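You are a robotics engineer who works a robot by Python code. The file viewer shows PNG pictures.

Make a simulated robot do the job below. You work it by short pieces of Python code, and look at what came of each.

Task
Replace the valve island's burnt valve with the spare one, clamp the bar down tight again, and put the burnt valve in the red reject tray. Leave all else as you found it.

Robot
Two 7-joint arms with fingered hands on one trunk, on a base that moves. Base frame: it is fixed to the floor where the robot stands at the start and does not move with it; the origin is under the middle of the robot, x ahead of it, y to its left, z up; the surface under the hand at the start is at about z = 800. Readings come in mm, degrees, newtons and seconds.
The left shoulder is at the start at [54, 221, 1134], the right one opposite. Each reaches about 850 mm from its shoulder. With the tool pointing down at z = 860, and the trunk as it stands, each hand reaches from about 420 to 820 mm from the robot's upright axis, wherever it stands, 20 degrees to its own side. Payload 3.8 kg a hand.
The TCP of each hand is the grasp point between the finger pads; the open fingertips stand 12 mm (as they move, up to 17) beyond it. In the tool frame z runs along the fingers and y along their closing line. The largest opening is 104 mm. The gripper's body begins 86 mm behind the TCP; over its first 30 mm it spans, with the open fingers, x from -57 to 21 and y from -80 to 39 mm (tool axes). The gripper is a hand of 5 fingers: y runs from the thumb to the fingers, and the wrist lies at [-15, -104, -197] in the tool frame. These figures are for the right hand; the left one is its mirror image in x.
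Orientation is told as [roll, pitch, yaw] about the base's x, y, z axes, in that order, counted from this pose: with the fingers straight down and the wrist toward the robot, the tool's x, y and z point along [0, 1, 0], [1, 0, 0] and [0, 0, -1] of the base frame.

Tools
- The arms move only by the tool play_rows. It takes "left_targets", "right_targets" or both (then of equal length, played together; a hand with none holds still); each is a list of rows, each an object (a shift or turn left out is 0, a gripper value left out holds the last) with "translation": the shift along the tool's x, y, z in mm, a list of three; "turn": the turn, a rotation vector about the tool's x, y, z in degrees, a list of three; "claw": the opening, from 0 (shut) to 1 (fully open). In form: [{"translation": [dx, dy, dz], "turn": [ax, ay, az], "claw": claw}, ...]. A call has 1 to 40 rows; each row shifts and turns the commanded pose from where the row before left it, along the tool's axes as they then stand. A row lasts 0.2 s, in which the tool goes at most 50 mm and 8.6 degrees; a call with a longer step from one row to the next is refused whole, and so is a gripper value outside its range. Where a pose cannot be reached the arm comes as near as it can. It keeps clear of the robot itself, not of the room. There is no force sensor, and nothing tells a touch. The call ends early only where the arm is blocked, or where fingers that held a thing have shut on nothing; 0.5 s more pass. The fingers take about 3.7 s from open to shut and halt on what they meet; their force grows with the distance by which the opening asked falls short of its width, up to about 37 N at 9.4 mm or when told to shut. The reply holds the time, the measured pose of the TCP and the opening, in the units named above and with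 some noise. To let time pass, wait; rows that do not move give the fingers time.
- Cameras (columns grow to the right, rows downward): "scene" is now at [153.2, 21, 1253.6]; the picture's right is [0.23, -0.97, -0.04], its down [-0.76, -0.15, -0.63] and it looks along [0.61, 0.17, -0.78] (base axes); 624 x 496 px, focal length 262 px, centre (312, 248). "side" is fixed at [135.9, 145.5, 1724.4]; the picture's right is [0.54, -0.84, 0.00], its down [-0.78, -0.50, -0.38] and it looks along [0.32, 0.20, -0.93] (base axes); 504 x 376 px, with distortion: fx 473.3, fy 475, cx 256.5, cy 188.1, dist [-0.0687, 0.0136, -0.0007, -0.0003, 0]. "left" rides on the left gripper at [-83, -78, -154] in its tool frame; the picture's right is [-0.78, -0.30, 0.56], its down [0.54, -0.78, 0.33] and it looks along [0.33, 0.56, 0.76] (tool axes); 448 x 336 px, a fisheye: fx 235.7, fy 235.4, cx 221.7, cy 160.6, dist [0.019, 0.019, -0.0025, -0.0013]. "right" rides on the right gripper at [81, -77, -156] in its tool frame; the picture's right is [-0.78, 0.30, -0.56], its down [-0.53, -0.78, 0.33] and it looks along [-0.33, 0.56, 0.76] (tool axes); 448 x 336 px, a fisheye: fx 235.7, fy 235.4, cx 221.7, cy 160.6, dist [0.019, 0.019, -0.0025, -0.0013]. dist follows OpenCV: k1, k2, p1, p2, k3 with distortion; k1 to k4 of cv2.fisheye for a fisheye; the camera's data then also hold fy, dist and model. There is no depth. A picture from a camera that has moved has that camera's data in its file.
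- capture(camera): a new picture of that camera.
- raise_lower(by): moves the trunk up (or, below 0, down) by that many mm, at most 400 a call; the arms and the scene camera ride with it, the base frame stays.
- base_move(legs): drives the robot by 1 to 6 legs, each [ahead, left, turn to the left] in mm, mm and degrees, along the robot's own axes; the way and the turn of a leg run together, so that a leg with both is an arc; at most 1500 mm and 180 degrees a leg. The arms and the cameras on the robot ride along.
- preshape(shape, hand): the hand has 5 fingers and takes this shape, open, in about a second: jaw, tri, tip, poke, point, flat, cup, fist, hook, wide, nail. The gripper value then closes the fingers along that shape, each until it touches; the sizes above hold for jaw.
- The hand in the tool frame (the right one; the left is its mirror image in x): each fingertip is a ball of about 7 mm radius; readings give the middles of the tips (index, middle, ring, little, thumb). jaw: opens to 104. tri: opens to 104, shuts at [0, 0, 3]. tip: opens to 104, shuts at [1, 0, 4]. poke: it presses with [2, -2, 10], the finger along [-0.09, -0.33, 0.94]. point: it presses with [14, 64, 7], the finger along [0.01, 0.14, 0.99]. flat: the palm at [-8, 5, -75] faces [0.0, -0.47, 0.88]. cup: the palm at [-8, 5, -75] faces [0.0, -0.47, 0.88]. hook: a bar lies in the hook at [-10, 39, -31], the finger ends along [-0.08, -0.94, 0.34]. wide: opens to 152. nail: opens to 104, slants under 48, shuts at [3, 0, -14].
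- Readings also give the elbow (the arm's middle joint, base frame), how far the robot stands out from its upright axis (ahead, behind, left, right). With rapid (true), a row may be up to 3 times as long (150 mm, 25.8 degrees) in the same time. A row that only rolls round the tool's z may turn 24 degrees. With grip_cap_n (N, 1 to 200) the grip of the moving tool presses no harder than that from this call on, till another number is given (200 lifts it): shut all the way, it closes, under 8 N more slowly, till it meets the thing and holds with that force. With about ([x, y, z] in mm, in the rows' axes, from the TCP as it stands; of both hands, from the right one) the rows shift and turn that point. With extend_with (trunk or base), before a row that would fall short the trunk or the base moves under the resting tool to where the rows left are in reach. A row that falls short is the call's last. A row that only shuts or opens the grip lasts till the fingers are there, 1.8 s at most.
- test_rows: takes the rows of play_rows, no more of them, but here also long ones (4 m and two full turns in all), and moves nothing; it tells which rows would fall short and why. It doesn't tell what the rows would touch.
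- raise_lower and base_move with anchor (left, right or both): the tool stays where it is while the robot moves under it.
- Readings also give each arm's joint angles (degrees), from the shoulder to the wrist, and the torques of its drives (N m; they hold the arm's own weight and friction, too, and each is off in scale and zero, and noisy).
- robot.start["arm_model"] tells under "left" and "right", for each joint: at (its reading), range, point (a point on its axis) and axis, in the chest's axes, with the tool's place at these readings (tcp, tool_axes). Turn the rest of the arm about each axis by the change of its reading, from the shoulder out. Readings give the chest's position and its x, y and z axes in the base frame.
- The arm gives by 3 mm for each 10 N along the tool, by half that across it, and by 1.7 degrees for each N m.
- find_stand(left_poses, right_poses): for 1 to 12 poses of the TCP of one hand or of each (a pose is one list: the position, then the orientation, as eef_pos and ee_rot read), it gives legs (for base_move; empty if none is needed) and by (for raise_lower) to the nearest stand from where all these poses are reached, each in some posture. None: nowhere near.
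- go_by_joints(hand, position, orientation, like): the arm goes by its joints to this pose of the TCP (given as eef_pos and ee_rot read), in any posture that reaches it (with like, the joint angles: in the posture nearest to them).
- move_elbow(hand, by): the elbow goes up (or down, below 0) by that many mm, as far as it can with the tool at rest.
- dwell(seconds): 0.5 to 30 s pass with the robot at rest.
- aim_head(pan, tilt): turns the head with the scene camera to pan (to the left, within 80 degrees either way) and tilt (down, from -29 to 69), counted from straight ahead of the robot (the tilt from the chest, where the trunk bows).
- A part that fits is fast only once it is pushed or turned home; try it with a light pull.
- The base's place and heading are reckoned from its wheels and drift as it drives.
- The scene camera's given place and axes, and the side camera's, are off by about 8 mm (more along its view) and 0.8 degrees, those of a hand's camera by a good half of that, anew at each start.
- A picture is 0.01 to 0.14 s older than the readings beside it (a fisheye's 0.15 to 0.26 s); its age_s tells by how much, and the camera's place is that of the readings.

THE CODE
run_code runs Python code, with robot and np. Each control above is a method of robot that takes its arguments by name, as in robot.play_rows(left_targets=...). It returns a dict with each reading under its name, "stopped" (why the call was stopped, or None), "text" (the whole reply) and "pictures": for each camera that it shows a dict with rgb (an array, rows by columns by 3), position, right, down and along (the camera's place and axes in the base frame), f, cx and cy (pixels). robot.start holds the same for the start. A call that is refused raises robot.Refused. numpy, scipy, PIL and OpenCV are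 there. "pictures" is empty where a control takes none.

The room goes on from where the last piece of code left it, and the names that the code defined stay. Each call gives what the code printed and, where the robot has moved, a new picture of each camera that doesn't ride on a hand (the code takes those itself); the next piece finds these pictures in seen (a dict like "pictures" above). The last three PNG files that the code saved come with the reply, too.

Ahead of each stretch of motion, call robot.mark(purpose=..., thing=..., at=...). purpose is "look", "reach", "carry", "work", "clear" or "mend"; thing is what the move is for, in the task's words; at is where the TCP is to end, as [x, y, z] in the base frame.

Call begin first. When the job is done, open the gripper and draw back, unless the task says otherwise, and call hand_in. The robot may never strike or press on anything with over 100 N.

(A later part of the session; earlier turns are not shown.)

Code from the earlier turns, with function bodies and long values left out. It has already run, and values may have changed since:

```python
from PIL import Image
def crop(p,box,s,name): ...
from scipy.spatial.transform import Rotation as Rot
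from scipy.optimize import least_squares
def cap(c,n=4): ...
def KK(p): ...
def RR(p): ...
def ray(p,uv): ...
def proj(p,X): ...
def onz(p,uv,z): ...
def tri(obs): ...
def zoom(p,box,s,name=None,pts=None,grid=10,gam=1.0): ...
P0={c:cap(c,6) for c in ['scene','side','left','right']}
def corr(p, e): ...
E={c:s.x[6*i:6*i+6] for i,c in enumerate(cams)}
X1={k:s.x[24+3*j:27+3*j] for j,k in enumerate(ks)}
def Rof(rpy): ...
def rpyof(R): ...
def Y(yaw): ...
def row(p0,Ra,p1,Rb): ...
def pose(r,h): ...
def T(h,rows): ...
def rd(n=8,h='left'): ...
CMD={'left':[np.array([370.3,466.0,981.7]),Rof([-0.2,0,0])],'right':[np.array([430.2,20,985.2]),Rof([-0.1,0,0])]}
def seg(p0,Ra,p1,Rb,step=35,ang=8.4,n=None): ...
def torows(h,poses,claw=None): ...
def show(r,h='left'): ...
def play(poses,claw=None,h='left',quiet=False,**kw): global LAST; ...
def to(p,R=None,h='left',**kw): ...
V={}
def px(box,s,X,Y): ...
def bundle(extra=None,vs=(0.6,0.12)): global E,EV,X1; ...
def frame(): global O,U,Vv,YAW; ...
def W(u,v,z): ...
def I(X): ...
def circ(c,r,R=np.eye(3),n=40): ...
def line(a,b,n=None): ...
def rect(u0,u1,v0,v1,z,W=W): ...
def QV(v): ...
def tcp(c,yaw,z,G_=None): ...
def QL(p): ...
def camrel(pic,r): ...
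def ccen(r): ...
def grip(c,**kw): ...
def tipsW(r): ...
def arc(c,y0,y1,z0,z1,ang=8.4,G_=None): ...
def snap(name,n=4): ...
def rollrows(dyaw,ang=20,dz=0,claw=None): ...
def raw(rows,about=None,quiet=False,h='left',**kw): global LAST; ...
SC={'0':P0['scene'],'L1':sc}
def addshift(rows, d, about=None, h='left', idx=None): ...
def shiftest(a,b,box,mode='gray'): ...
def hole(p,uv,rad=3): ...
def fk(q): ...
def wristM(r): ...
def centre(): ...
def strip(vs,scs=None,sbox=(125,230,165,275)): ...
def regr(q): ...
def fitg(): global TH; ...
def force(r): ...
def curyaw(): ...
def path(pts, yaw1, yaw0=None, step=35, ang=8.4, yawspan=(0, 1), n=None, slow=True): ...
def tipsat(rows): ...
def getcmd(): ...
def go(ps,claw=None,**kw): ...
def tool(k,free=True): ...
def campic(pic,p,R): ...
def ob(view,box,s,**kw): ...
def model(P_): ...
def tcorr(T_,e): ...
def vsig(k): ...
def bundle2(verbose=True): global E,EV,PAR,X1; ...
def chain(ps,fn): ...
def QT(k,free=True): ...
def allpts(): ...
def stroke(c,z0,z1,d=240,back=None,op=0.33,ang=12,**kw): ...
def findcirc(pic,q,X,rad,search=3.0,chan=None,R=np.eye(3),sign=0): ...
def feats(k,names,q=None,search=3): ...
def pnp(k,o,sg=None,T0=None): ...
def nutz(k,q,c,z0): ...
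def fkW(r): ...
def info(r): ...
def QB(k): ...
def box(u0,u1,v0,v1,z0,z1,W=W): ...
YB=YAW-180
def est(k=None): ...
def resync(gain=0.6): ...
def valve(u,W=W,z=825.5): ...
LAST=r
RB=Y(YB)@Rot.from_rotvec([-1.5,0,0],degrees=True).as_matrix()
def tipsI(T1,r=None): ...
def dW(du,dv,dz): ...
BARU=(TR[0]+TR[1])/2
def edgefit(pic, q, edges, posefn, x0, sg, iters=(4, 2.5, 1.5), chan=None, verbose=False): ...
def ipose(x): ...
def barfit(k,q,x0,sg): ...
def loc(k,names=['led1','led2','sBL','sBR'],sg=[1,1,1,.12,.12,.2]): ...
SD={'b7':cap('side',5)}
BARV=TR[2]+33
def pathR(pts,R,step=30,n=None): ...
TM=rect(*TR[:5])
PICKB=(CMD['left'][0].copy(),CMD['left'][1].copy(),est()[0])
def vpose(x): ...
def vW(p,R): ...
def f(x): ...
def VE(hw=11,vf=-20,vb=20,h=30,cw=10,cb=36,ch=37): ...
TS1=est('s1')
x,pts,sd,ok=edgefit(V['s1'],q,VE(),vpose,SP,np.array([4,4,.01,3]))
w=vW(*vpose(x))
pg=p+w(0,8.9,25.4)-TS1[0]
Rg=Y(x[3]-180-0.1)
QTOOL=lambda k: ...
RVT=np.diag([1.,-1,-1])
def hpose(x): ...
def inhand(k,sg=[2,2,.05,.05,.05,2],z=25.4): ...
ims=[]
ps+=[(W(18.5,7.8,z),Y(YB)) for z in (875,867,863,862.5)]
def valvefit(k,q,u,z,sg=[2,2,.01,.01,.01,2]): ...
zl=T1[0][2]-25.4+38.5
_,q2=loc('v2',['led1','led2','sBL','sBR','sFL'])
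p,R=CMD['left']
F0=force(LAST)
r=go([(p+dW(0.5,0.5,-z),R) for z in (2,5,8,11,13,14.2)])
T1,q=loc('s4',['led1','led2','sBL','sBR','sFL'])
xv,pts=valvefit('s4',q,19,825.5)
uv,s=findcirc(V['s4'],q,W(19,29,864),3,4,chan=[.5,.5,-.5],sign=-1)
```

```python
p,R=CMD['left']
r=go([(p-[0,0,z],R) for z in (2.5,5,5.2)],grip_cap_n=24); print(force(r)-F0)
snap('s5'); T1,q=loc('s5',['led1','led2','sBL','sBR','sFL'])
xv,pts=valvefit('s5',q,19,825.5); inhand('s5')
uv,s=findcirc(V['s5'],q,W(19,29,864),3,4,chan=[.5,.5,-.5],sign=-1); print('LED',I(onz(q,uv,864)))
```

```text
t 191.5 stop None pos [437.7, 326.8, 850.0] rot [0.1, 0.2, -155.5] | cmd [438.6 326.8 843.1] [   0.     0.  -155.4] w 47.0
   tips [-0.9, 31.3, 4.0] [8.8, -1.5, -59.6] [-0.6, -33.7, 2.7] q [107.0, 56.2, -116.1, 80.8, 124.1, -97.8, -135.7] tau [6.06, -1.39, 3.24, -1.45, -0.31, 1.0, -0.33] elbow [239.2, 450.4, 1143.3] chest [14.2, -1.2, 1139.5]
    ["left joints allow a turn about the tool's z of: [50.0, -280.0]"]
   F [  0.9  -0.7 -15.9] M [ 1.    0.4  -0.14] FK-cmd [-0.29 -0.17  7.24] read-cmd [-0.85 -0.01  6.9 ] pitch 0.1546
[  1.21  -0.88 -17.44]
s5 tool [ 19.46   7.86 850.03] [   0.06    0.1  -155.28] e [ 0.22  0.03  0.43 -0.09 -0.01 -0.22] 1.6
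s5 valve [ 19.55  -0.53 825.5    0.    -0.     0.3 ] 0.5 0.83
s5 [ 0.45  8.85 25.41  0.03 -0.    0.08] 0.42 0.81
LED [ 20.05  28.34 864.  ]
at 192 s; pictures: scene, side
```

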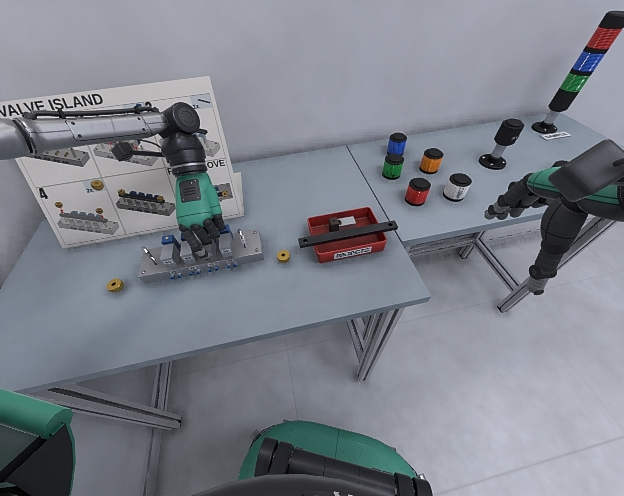

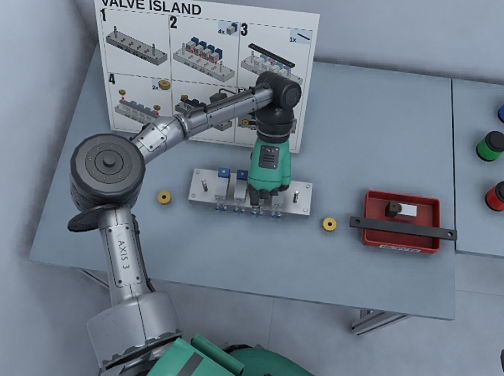

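```python
p,R=CMD['left']
robot.mark(purpose='clear',thing='spare valve',at=W(19,8,878).round().tolist())
r=go([(p+[0,0,3.5],R),(p+[0,0,6.5],R),(p+[0,0,6.5],R),(p+[0,0,16],R),(p+[0,0,32],R),(p+[0,0,36],R)],[None,None,0.66,None,None,None])
snap('s6'); T1,q=loc('s6',['led1','led2','sBL','sBR','sFL']); resync(0.8)
xv,pts=valvefit('s6',q,19,825.5); valvefit('s6',q,-19,825.5)
uv,s=findcirc(V['s6'],q,W(19,29,864),3,4,chan=[.5,.5,-.5],sign=-1); print('LED',I(onz(q,uv,864))); L3=(q,uv)
zoom(q,(170,90,420,310),5.5,'a.png',pts=proj(q,np.vstack([valve(19),allpts()])),gam=0.7)
PB=PICKB[2]+dW(-0.3,-0.6,0.3); print(I(PB))
robot.mark(purpose='reach',thing='clamp bar',at=PB.round().tolist())
ps=pathR([W(45,6,903),W(170,-12,904),W(285,-31,885),PB+[0,0,24]],RB,step=32)+[(PB+[0,0,z],RB) for z in (17,14.5,14)]
r=go(ps,0.26)
snap('c1'); q=corr(campic(V['c1'],*est()),E['left']); print(I(est()[0]))
x,pts=barfit('c1',q,[BARU,BARV,842.3,0,0,0],[2,2,.01,.01,.01,2]); barfit('b10',corr(campic(V['b10'],*est('b10')),E['left']),[BARU,BARV,842.3,0,0,0],[2,2,.01,.01,.01,2])
zoom(q,(170,100,400,330),5,'b.png',pts=proj(q,np.vstack([pts,TM,tipsW(r)])),gam=0.7)
SC['c1']=cap('scene',5); 
Image.fromarray(np.vstack([np.array(zoom(SC[k],(125,215,275,285),9,gam=0.7)) for k in ['b10','c1']])).save('c.png')
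```

```text
t 193.9 stop None pos [437.0, 326.6, 878.4] rot [0.0, 0.1, -155.4] | cmd [438.6 326.8 879.1] [   0.     0.  -155.4] w 70.4
   tips [0.3, 41.1, 4.6] [8.6, -4.0, -47.0] [-0.2, -43.2, 3.7] q [110.8, 57.1, -116.4, 82.4, 125.5, -100.6, -133.9] tau [11.59, -2.08, 6.99, -2.02, 0.58, -0.55, -0.2] elbow [234.1, 451.8, 1155.6] chest [15.2, -0.3, 1140.5]
    ["left joints allow a turn about the tool's z of: [50.0, -280.0]"]
   F [-0.1  0.1 -0.3] M [-0.75 -0.03  0.03] FK-cmd [-1.25 -0.2   0.58] read-cmd [-1.55 -0.21 -0.7 ] pitch 0.1555
s6 tool [ 18.39   7.79 877.6 ] [  -0.11    0.02 -155.48] e [-0.06 -1.26  1.11 -0.01 -0.14  0.1 ] 0.63
resync [-1.31 -0.32 -0.06] [-0.02 -0.04  0.01]
s6 valve [ 19.38  -0.54 825.5    0.     0.     0.01] 0.48 0.91
s6 valve [-19.19   0.17 825.5    0.    -0.     1.89] 0.56 0.86
LED [ 19.87  28.32 864.  ]
[310.45 -34.73 840.17]
t 197.3 stop None pos [520.9, 45.4, 855.3] rot [-0.1, -1.5, -155.4] | cmd [520.8  43.9 854.2] [   0.    -1.5 -155.4] w 28.1
   tips [-0.5, 19.9, 4.4] [8.6, -4.0, -47.0] [-0.1, -22.0, 2.8] q [97.8, 8.4, -108.0, 44.6, 134.9, -97.2, -122.3] tau [16.41, 0.12, 5.46, -2.19, 0.69, -0.28, -0.19] elbow [346.8, 236.9, 1120.8] chest [15.2, -0.4, 1140.5]
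    ["left joints allow a turn about the tool's z of: [50.0, -100.0]"]
   F [ 0.2 -0.1 -0.2] M [-0.67  0.07 -0.06] FK-cmd [0.07 0.62 0.62] read-cmd [0.14 1.5  1.13] pitch 0.1555
[309.89 -34.25 854.57]
c1 bar [309.27 -33.55 842.3   -0.     0.    -0.85] res 0.23 1.0
b10 bar [310.03 -35.37 842.3   -0.     0.    -0.84] res 0.43 0.97
at 197 s; pictures: scene, side, a.png, b.png, c.png
```

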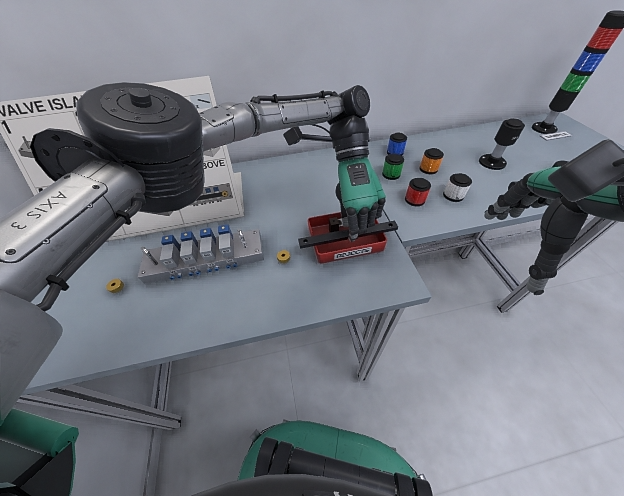

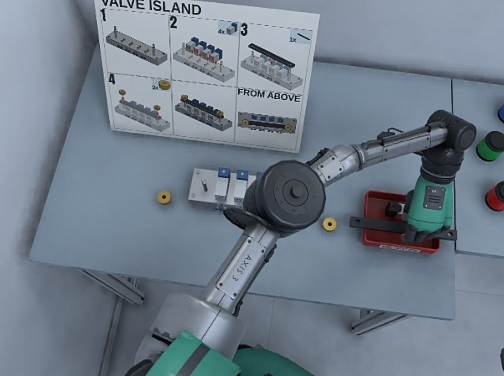

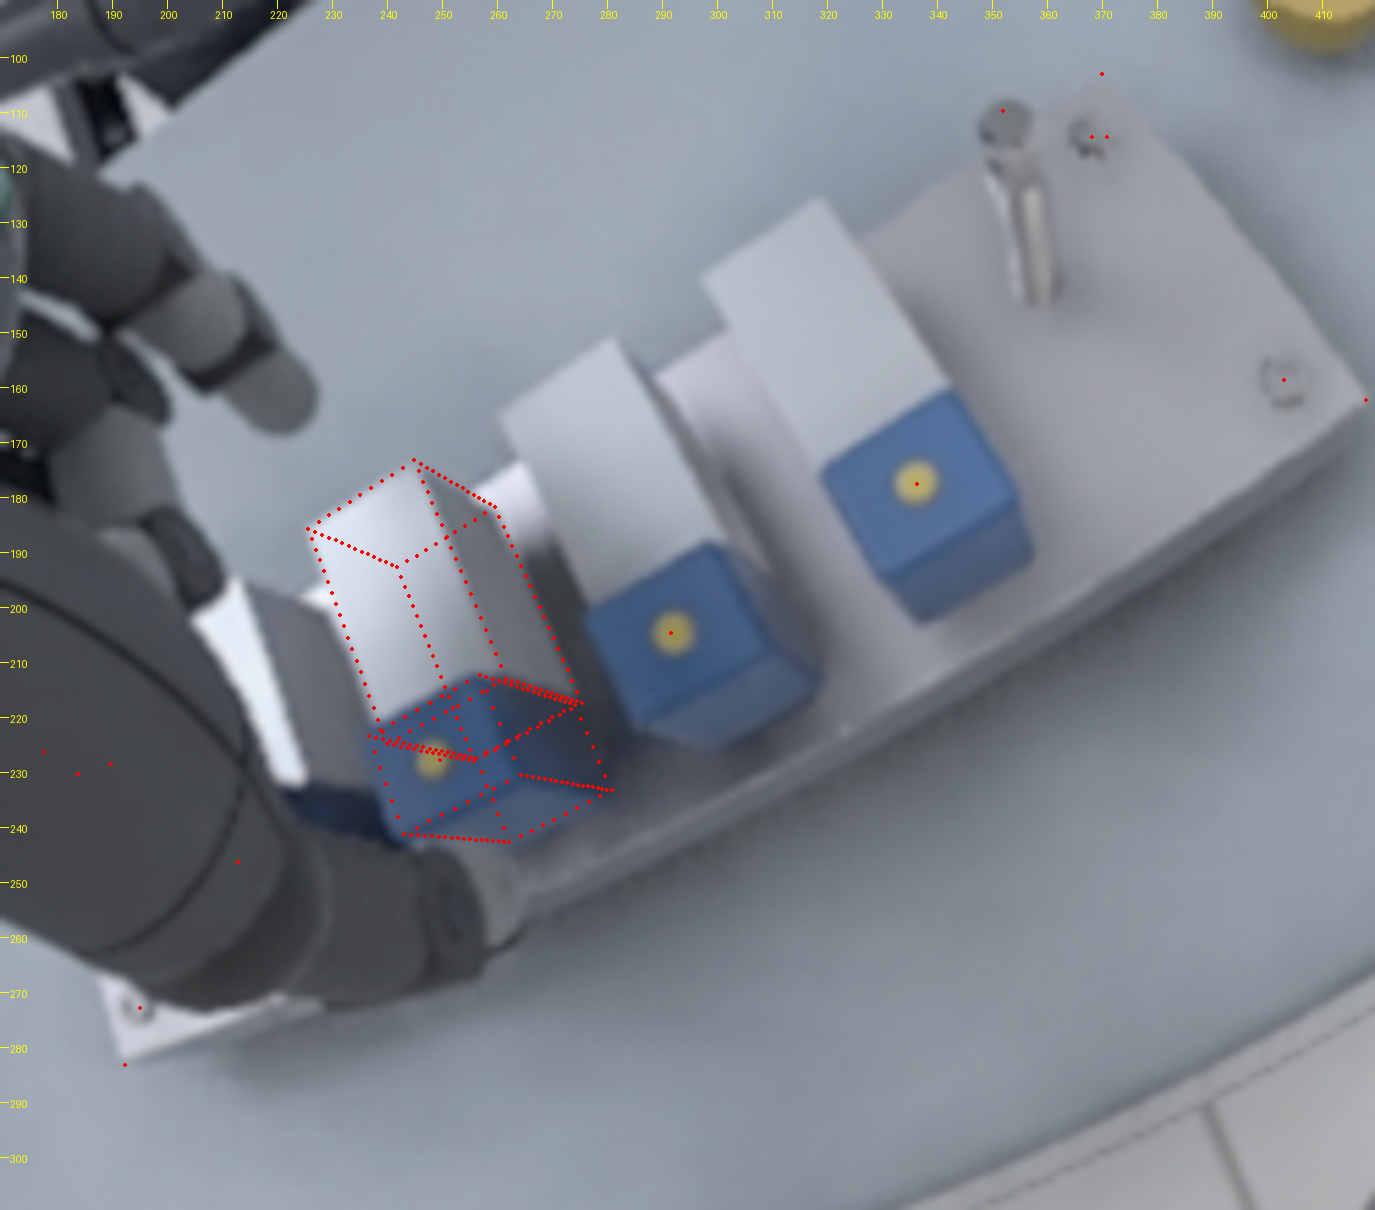

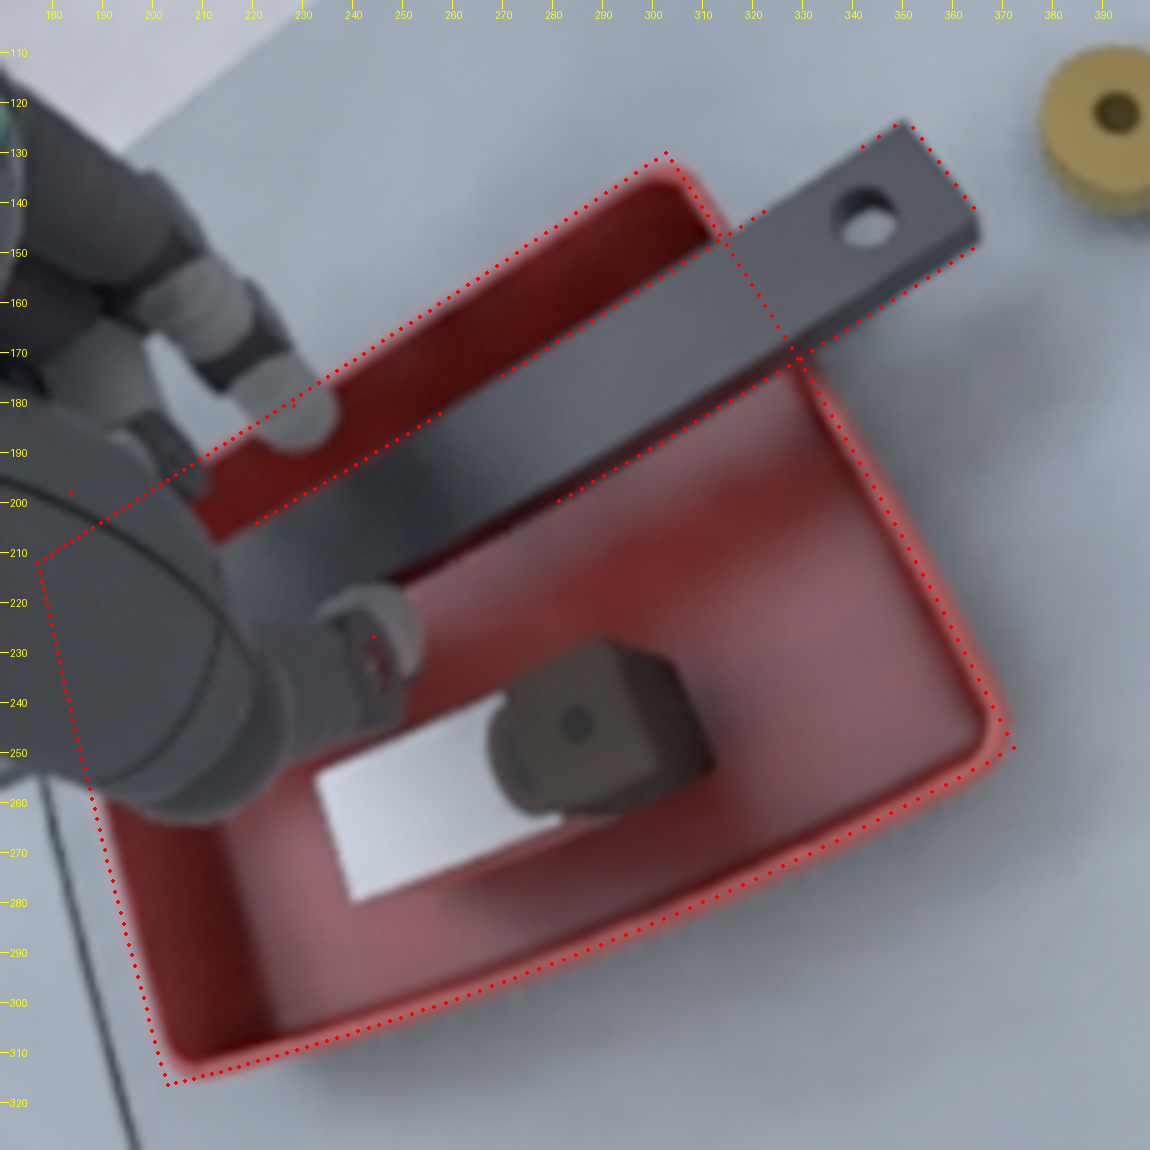

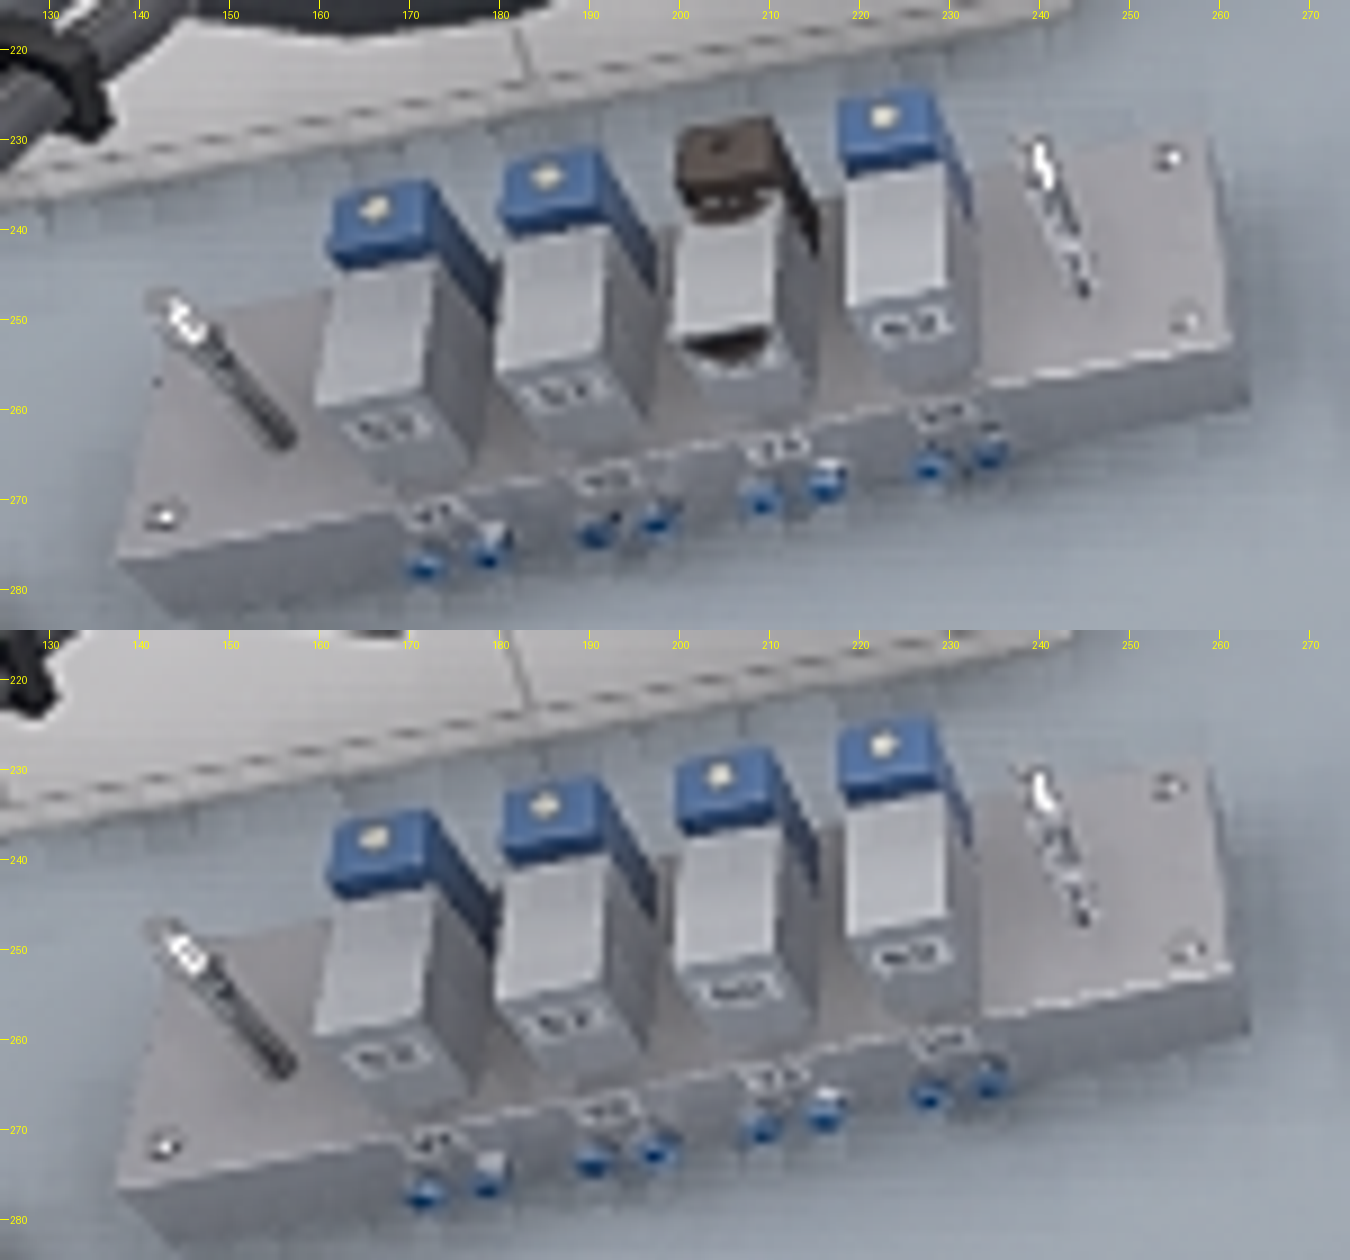

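```python
def ledc(pic,uv):
    x=pic['rgb'].astype(float); y=x[...,0]+x[...,1]-x[...,2]*1.0; u,v=uv
    for it in range(5):
        yy,xx=np.mgrid[int(v)-5:int(v)+7,int(u)-5:int(u)+7]; g=np.exp(-((xx-u)**2+(yy-v)**2)/(2*1.8**2)); z=y[yy,xx]
        w=np.clip(z-np.percentile(z[g>0.2],20),0,None)*g*(g>0.2); u,v=(w*xx).sum()/w.sum(),(w*yy).sum()/w.sum()
    return np.array([u,v])
qs=QV('scene'); off={k:ledc(SC['c1'],proj(qs,X1[k]))-proj(qs,X1[k]) for k in ['led1','led2','led3','led4']}; print(off)
print('LED3',I(tri([(qs,proj(qs,X1['led3'])+off['led3']-(off['led2']+off['led4'])/2),L3])[0]))
p,R=CMD['left']; Rg=Rot.from_rotvec([0,0,-0.5],degrees=True).as_matrix()@R; pg=p+dW(-0.3,0.3,-14.8)
r=go([(pg+[0,0,8],Rg),(pg+[0,0,2],Rg),(pg,Rg),(pg,Rg)],[None,None,None,0.0],grip_cap_n=16)
snap('c2'); print(I(est()[0])); resync(0.5)
Image.fromarray(np.hstack([np.array(zoom(V[k],(190,100,380,260),4.5,gam=0.7)) for k in ['b9','c2']])).save('a.png')
def holepx(k): return findcirc(V[k],QTOOL(k),np.array([-92,0,-1.6]),5,6)[0]
print([holepx(k) for k in ['b7','b8','b9','c2']])
```

```text
{'led1': array([-0.29, -0.33]), 'led2': array([-0.45, -0.45]), 'led3': array([ 0.13, -0.34]), 'led4': array([-0.28, -0.32])}
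LED3 [ 19.93  28.4  864.11]
t 199.8 stop None pos [520.6, 44.5, 838.8] rot [0.0, -1.4, -155.9] | cmd [520.9  44.3 839.4] [  -0.    -1.5 -155.9] w 17.6
   tips [0.8, 13.5, 2.5] [8.6, -3.0, -52.2] [0.0, -15.5, 1.8] q [96.0, 7.4, -108.0, 42.5, 133.8, -97.0, -123.9] tau [16.98, -0.42, 5.42, -2.18, 0.8, -0.46, -0.17] elbow [348.5, 233.5, 1109.1] chest [15.3, -0.4, 1140.5]
    ["left joints allow a turn about the tool's z of: [50.0, -100.0]"]
   F [-0.1 -0.1  1. ] M [-0.86  0.   -0.04] FK-cmd [0.65 1.   0.15] read-cmd [-0.31  0.2  -0.57] pitch 0.1556
[310.28 -33.61 838.94]
resync [ 0.8   0.22 -0.43] [ 0.08 -0.07 -0.05]
[array([337.37, 132.85]), array([337.47, 132.65]), array([337.37, 132.55]), array([336.77, 131.55])]
at 200 s; pictures: scene, side, a.png
```

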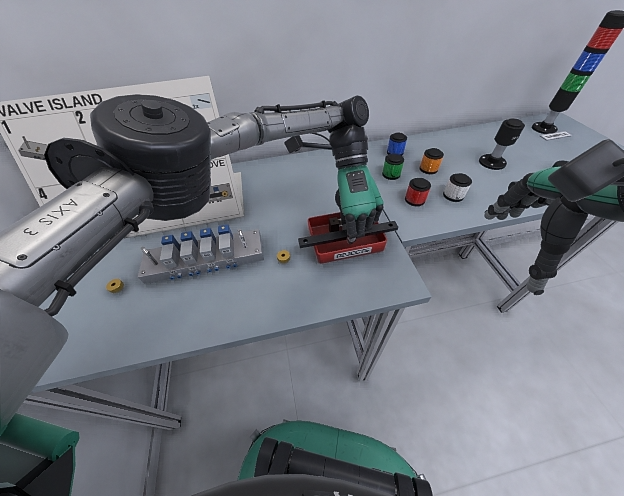

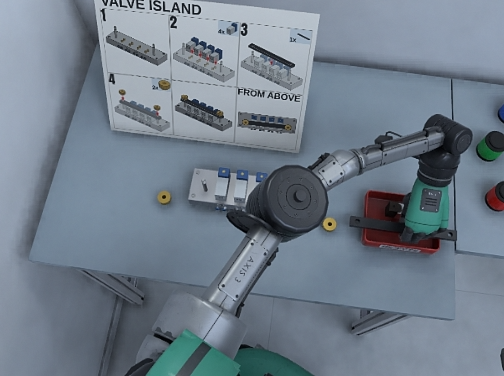

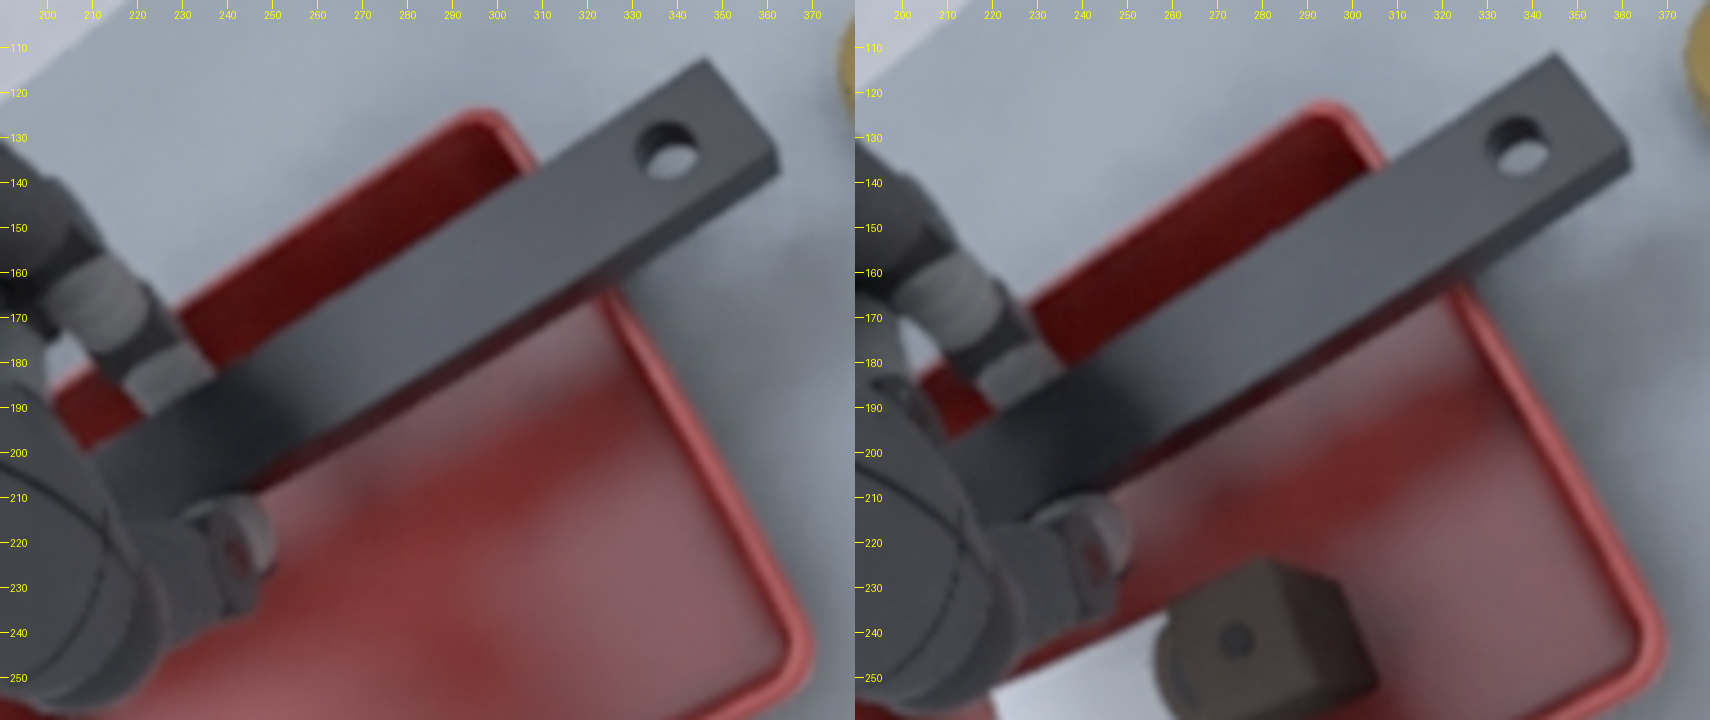

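```python
SWAPPED=True
robot.mark(purpose='carry',thing='clamp bar',at=W(0,0,861).round().tolist())
p,R=CMD['left']; RB2=Rot.from_rotvec([0,0,0.4],degrees=True).as_matrix()@RB
ps=[(p+[0,0,3],R),(p+[0,0,12],R)]
ps=chain(ps,lambda:pathR([W(292,-32,878),W(205,-20,899),W(25,-1,900),W(-0.3,0.6,891)],RB2,step=30))+[(W(-0.3,0.6,z),RB2) for z in (888,887.2,887)]
r=go(ps)
snap('c3'); T1,q=loc('c3'); print(holepx('c3'))
SC['c3']=cap('scene',6); SD['c3']=cap('side',6)
def barmeas(k,q,z0,plot=True):
    qs=QV('scene'); qd=QV('side')
    bg=(shiftest(SC['0'],SC[k],(165,266,240,282))+shiftest(SC['0'],SC[k],(246,240,266,262)))/2
    obs=[]
    for u in (-92,92):
        uv,s=findcirc(SC[k],qs,W(u,0,z0),5,2.5,sign=1); obs.append((qs,u,uv-bg,0.25))
    obs.append((q,-92,findcirc(V[k],q,W(-92,0,z0),5,5)[0],0.3))
    SE=[([-104,s*10,zz],[-45,s*10,zz],0) for s,zz in ((1,0),(-1,-8))]+[([55,s*10,zz],[104,s*10,zz],0) for s,zz in ((1,0),(-1,-8))]+[([u,-8,0],[u,8,0],0) for u in (-106,106)]
    xs,pts,sd,ok=edgefit(SD[k],qd,SE,ipose,np.array([0,0,z0,0,0,0.]),np.array([3,3,.01,.01,.01,3]),iters=(2,1.5,1))
    def f(x): p,R=ipose(x); return np.r_[(x-[0,0,z0,0,0,0])/[3,3,1,.01,2,3],np.concatenate([(proj(c,p+R@[u,0,0])-uv)/sg for c,u,uv,sg in obs])]
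    s=least_squares(f,np.array([0,0,z0,0,0,0.])); p,R=ipose(s.x)
    print(k,'holes',s.x,I(p+R@[-92,0,0]),I(p+R@[92,0,0]),'res',s.fun[6:],'| side',xs,round(sd,2))
    if plot: Image.fromarray(np.vstack([np.array(zoom(SC[k],(115,205,275,275),9,gam=0.7,pts=[o[2]+bg for o in obs[:2]])),np.array(zoom(SD[k],(170,155,330,225),9,gam=0.7,pts=proj(qd,pts)))])).save('b.png')
    return s.x,xs
SE0=[([-80,s*10,zz],[80,s*10,zz],0) for s,zz in ((1,0),(-1,-8))]
print('side at start',edgefit(P0['side'],QV('side'),SE0,ipose,np.array([0,0,864,0,0,0.]),np.array([.01,3,.01,.01,.01,3]),iters=(2,1.5,1))[0])
_,q7=loc('b7'); barmeas('b7',q7,893.6,False)
xb,xs=barmeas('c3',q,T1[0][2]+2.8)
x,pts=barfit('c3',q,xb,[2,2,.01,.01,.01,2])
zoom(q,(170,100,400,300),6,'a.png',pts=proj(q,np.vstack([pts,tipsW(r)])),gam=0.7)
```

```text
t 203.9 stop None pos [423.2, 340.9, 887.5] rot [0.0, -1.7, -154.9] | cmd [423.5 341.1 887. ] [   0.    -1.5 -155. ] w 17.3
   tips [-3.0, 13.5, 4.6] [8.1, -2.0, -58.9] [-2.1, -15.0, 1.5] q [110.4, 60.4, -114.7, 83.5, 125.1, -103.6, -134.1] tau [12.06, -1.96, 7.25, -1.26, 0.67, -0.6, -0.15] elbow [216.7, 464.1, 1157.0] chest [15.1, -0.2, 1141.0]
    ["left joints allow a turn about the tool's z of: [50.0, -280.0]"]
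   F [-0.5 -0.4  0.9] M [-0.86 -0.03 -0.04] FK-cmd [-0.1  0.2  0.7] read-cmd [-0.31 -0.25  0.5 ] pitch 0.1549
c3 tool [ -0.78   1.67 888.16] [  -0.1    -1.72 -154.89] e [-1.04 -1.15 -0.68  0.03 -0.06  0.03] 0.39
[337.87 128.95]
side at start [  0.    -0.01 864.    -0.    -0.     0.01]
b7 tool [  0.15  -1.08 892.02] [  -0.02   -1.52 -155.34] e [ 0.69  0.61 -1.   -0.03 -0.08 -0.11] 0.56
b7 holes [ -0.14  -0.18 894.6   -0.     0.11   0.38] [-92.14  -0.79 894.78] [ 91.85   0.42 894.43] res [ 0.53  0.18  1.03 -0.05  0.55 -0.39] | side [ -0.53  -0.43 893.6    0.    -0.    -0.23] 0.19
c3 holes [ -2.27   1.73 892.06  -0.     1.98   0.3 ] [-94.21   1.24 895.23] [ 89.67   2.22 888.88] res [-0.29  0.46  0.69  0.04  0.15  0.11] | side [ -2.31   1.47 890.96   0.     0.    -0.91] 0.16
c3 bar [ -2.28   1.02 892.06  -0.     1.98  -0.33] res 0.14 1.0
at 204 s; pictures: scene, side, b.png, a.png
```

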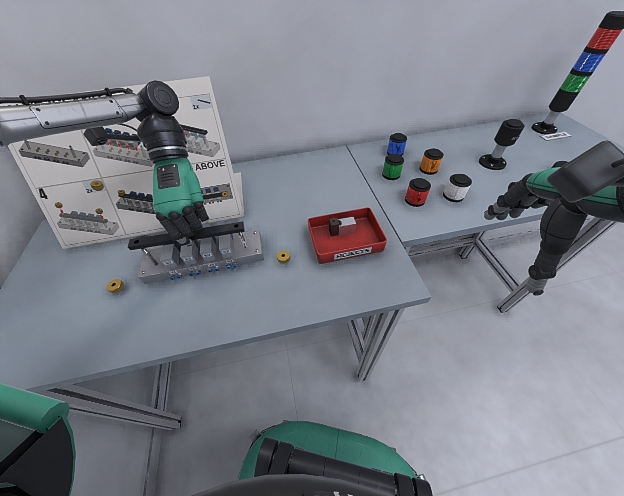

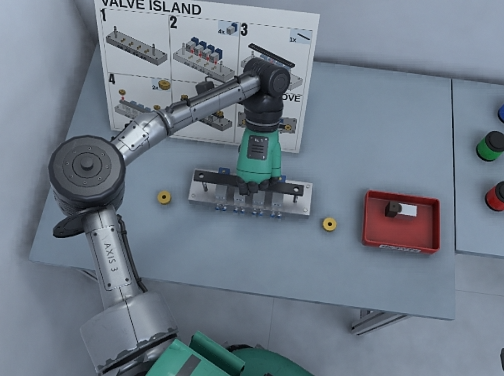

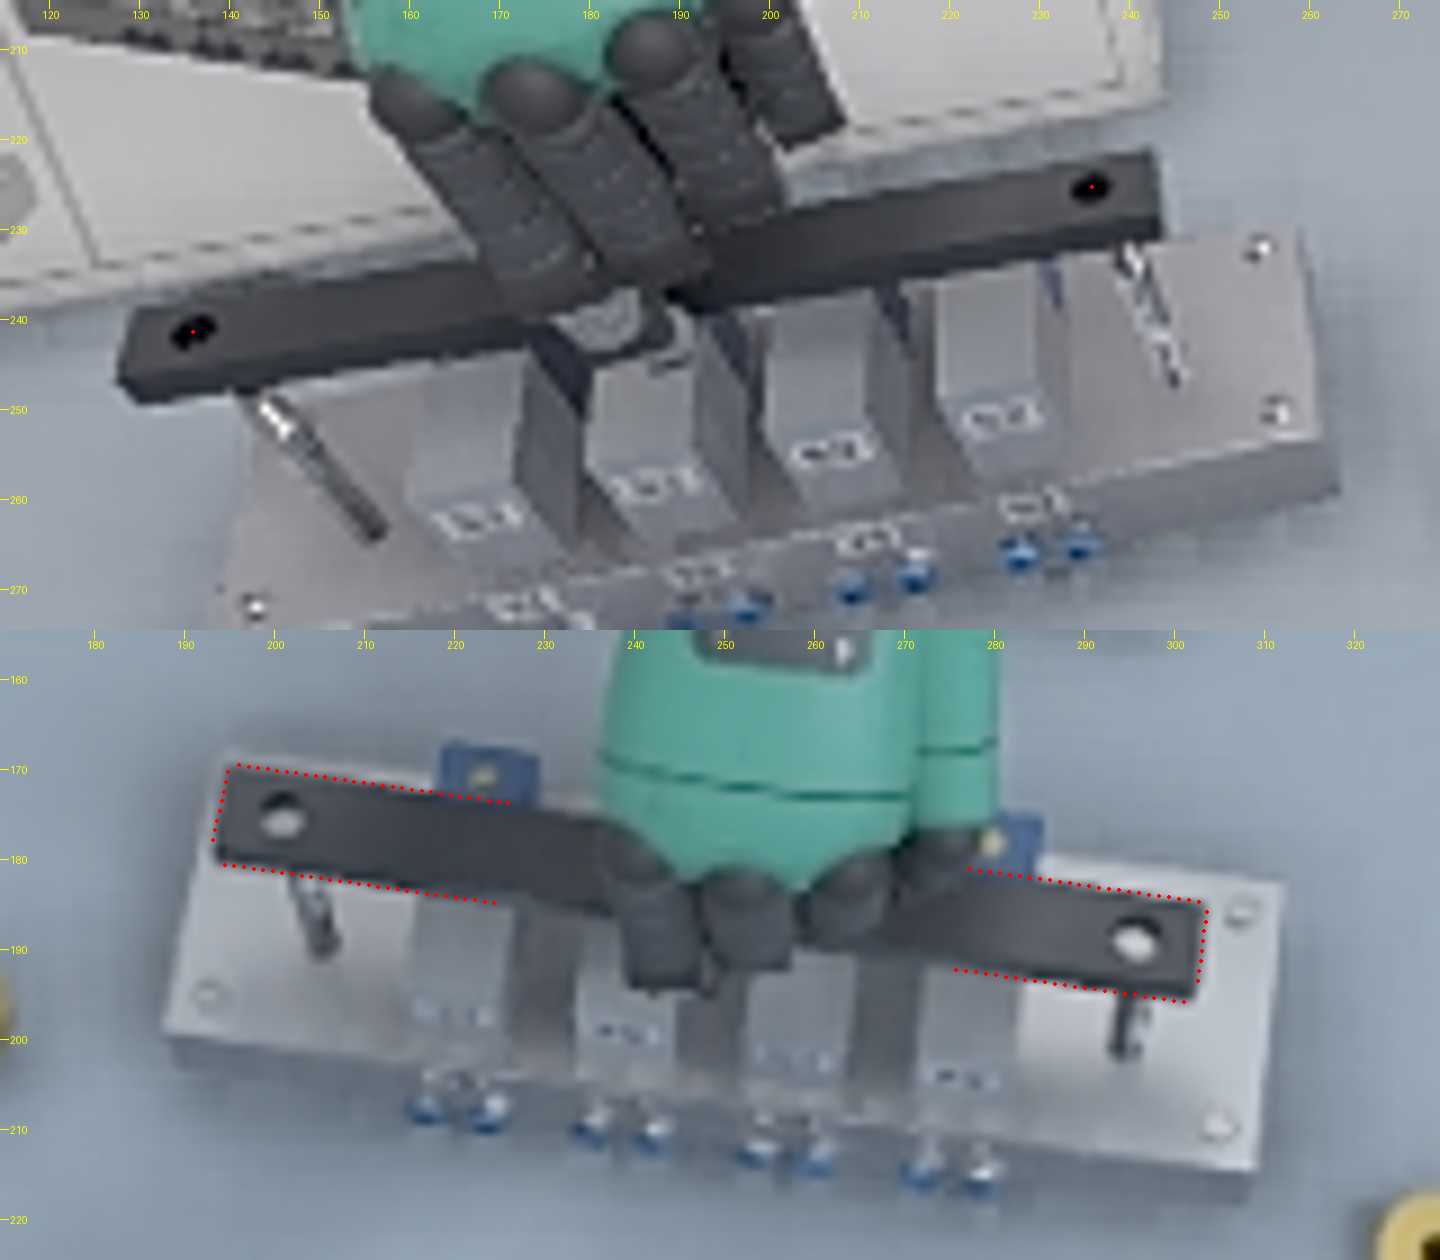

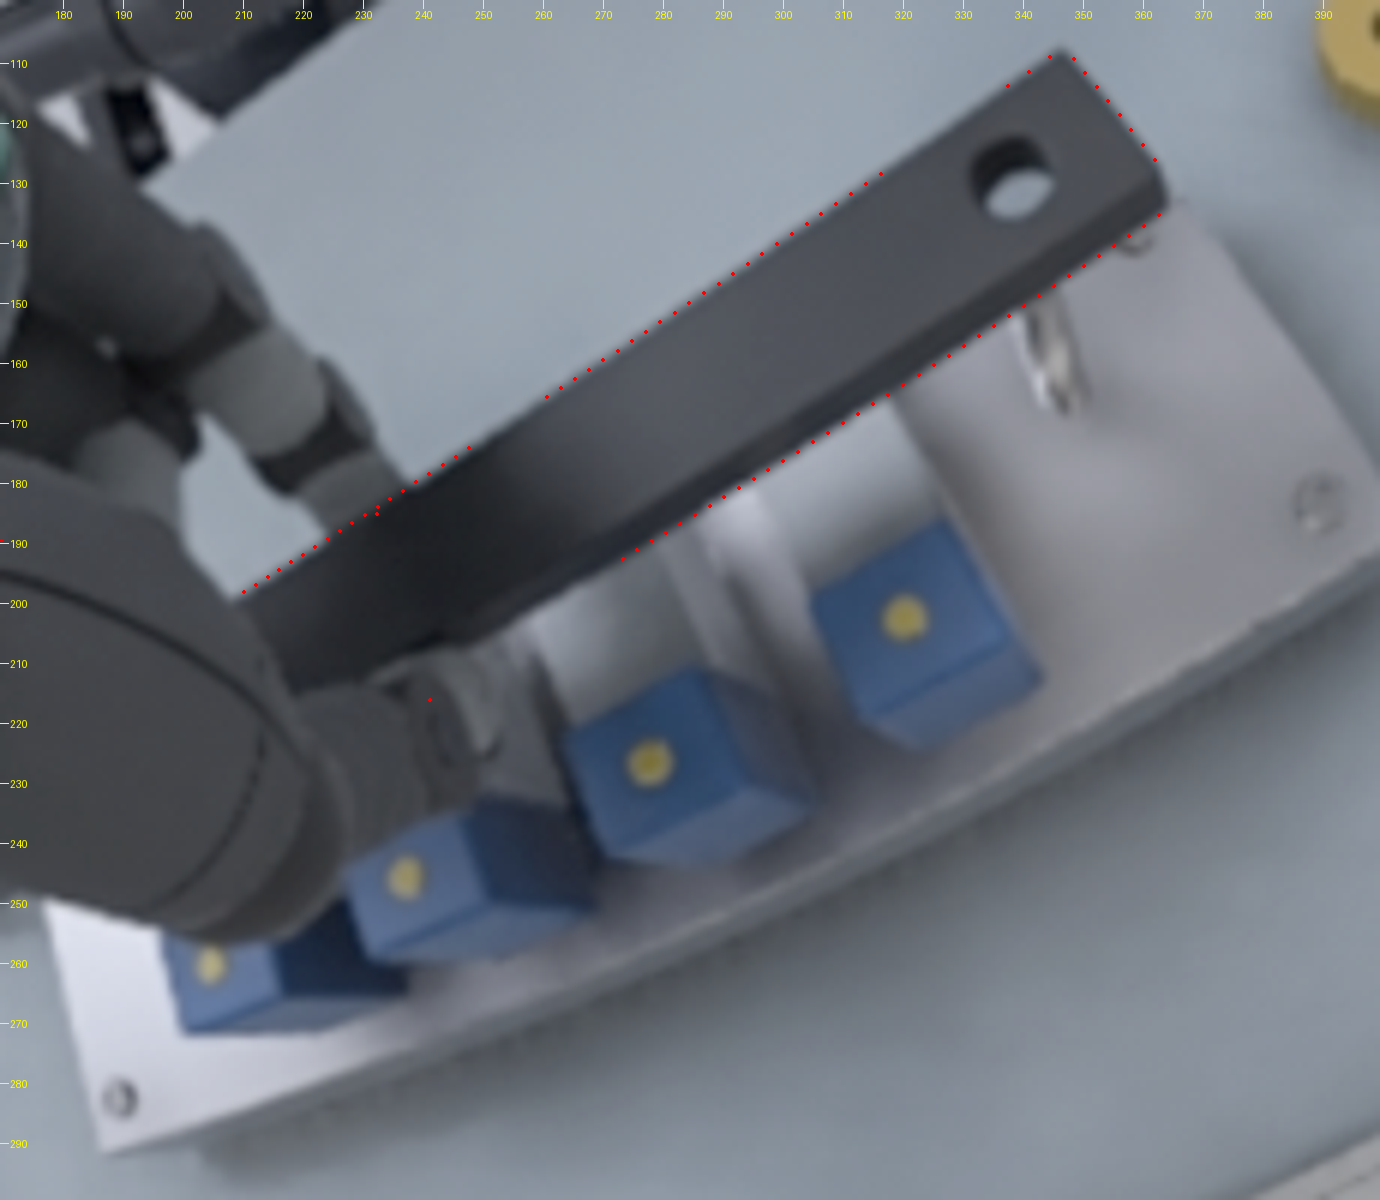

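```python
def rigid(x_from,x_to):
    p0,Ra=ipose(np.array(x_from,float)); p1,Rb=ipose(np.array(x_to,float)); D=Rb@Ra.T
    p,R=CMD['left']; return p+(p1+D@(T1[0]-p0))-T1[0], D@R
a=rigid([-2.3,1.1,892.1,0,2.0,-0.1],[0,0,889,0,0,0]); b=rigid([-2.3,1.1,892.1,0,2.0,-0.1],[0,0,888,0,0,0])
r=go([a,b])
snap('c4'); T1,q=loc('c4'); print(holepx('c4'))
SC['c4']=cap('scene',6); SD['c4']=cap('side',6)
xb,xs=barmeas('c4',q,T1[0][2]+3.9)
x,pts=barfit('c4',q,xb,[2,2,.01,.01,.01,2])
```

```text
t 204.6 stop None pos [423.2, 339.7, 883.3] rot [1.8, -1.8, -155.1] | cmd [423.5 338.5 883. ] [   2.    -1.5 -155. ] w 17.3
   tips [-3.0, 13.5, 4.6] [8.1, -2.0, -58.9] [-2.1, -15.0, 1.5] q [109.7, 61.1, -114.3, 83.9, 125.5, -102.5, -135.2] tau [11.62, -1.85, 7.4, -1.94, 0.76, -0.6, -0.22] elbow [218.3, 463.8, 1153.5] chest [15.1, -0.2, 1141.0]
    ["left joints allow a turn about the tool's z of: [50.0, -280.0]"]
   F [-0.1 -0.4  1.2] M [-0.91  0.07 -0.03] FK-cmd [-0.6   0.29  0.33] read-cmd [-0.33  1.22  0.34] pitch 0.155
c4 tool [  1.06   0.33 885.62] [   1.37   -1.77 -155.05] e [-0.17 -0.47 -2.46  0.01 -0.46  0.01] 1.33
[338.27 129.25]
c4 holes [ -0.28  -0.21 888.27  -0.     0.37   0.13] [-92.28  -0.42 888.87] [ 91.72  -0.   887.67] res [-0.65 -0.2  -1.39  0.07 -0.71  0.52] | side [  0.3   -1.47 889.52   0.    -0.    -0.34] 0.15
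c4 bar [ -0.76  -1.03 888.27  -0.     0.37  -0.65] res 0.25 0.99
at 205 s; pictures: scene, side, b.png
```

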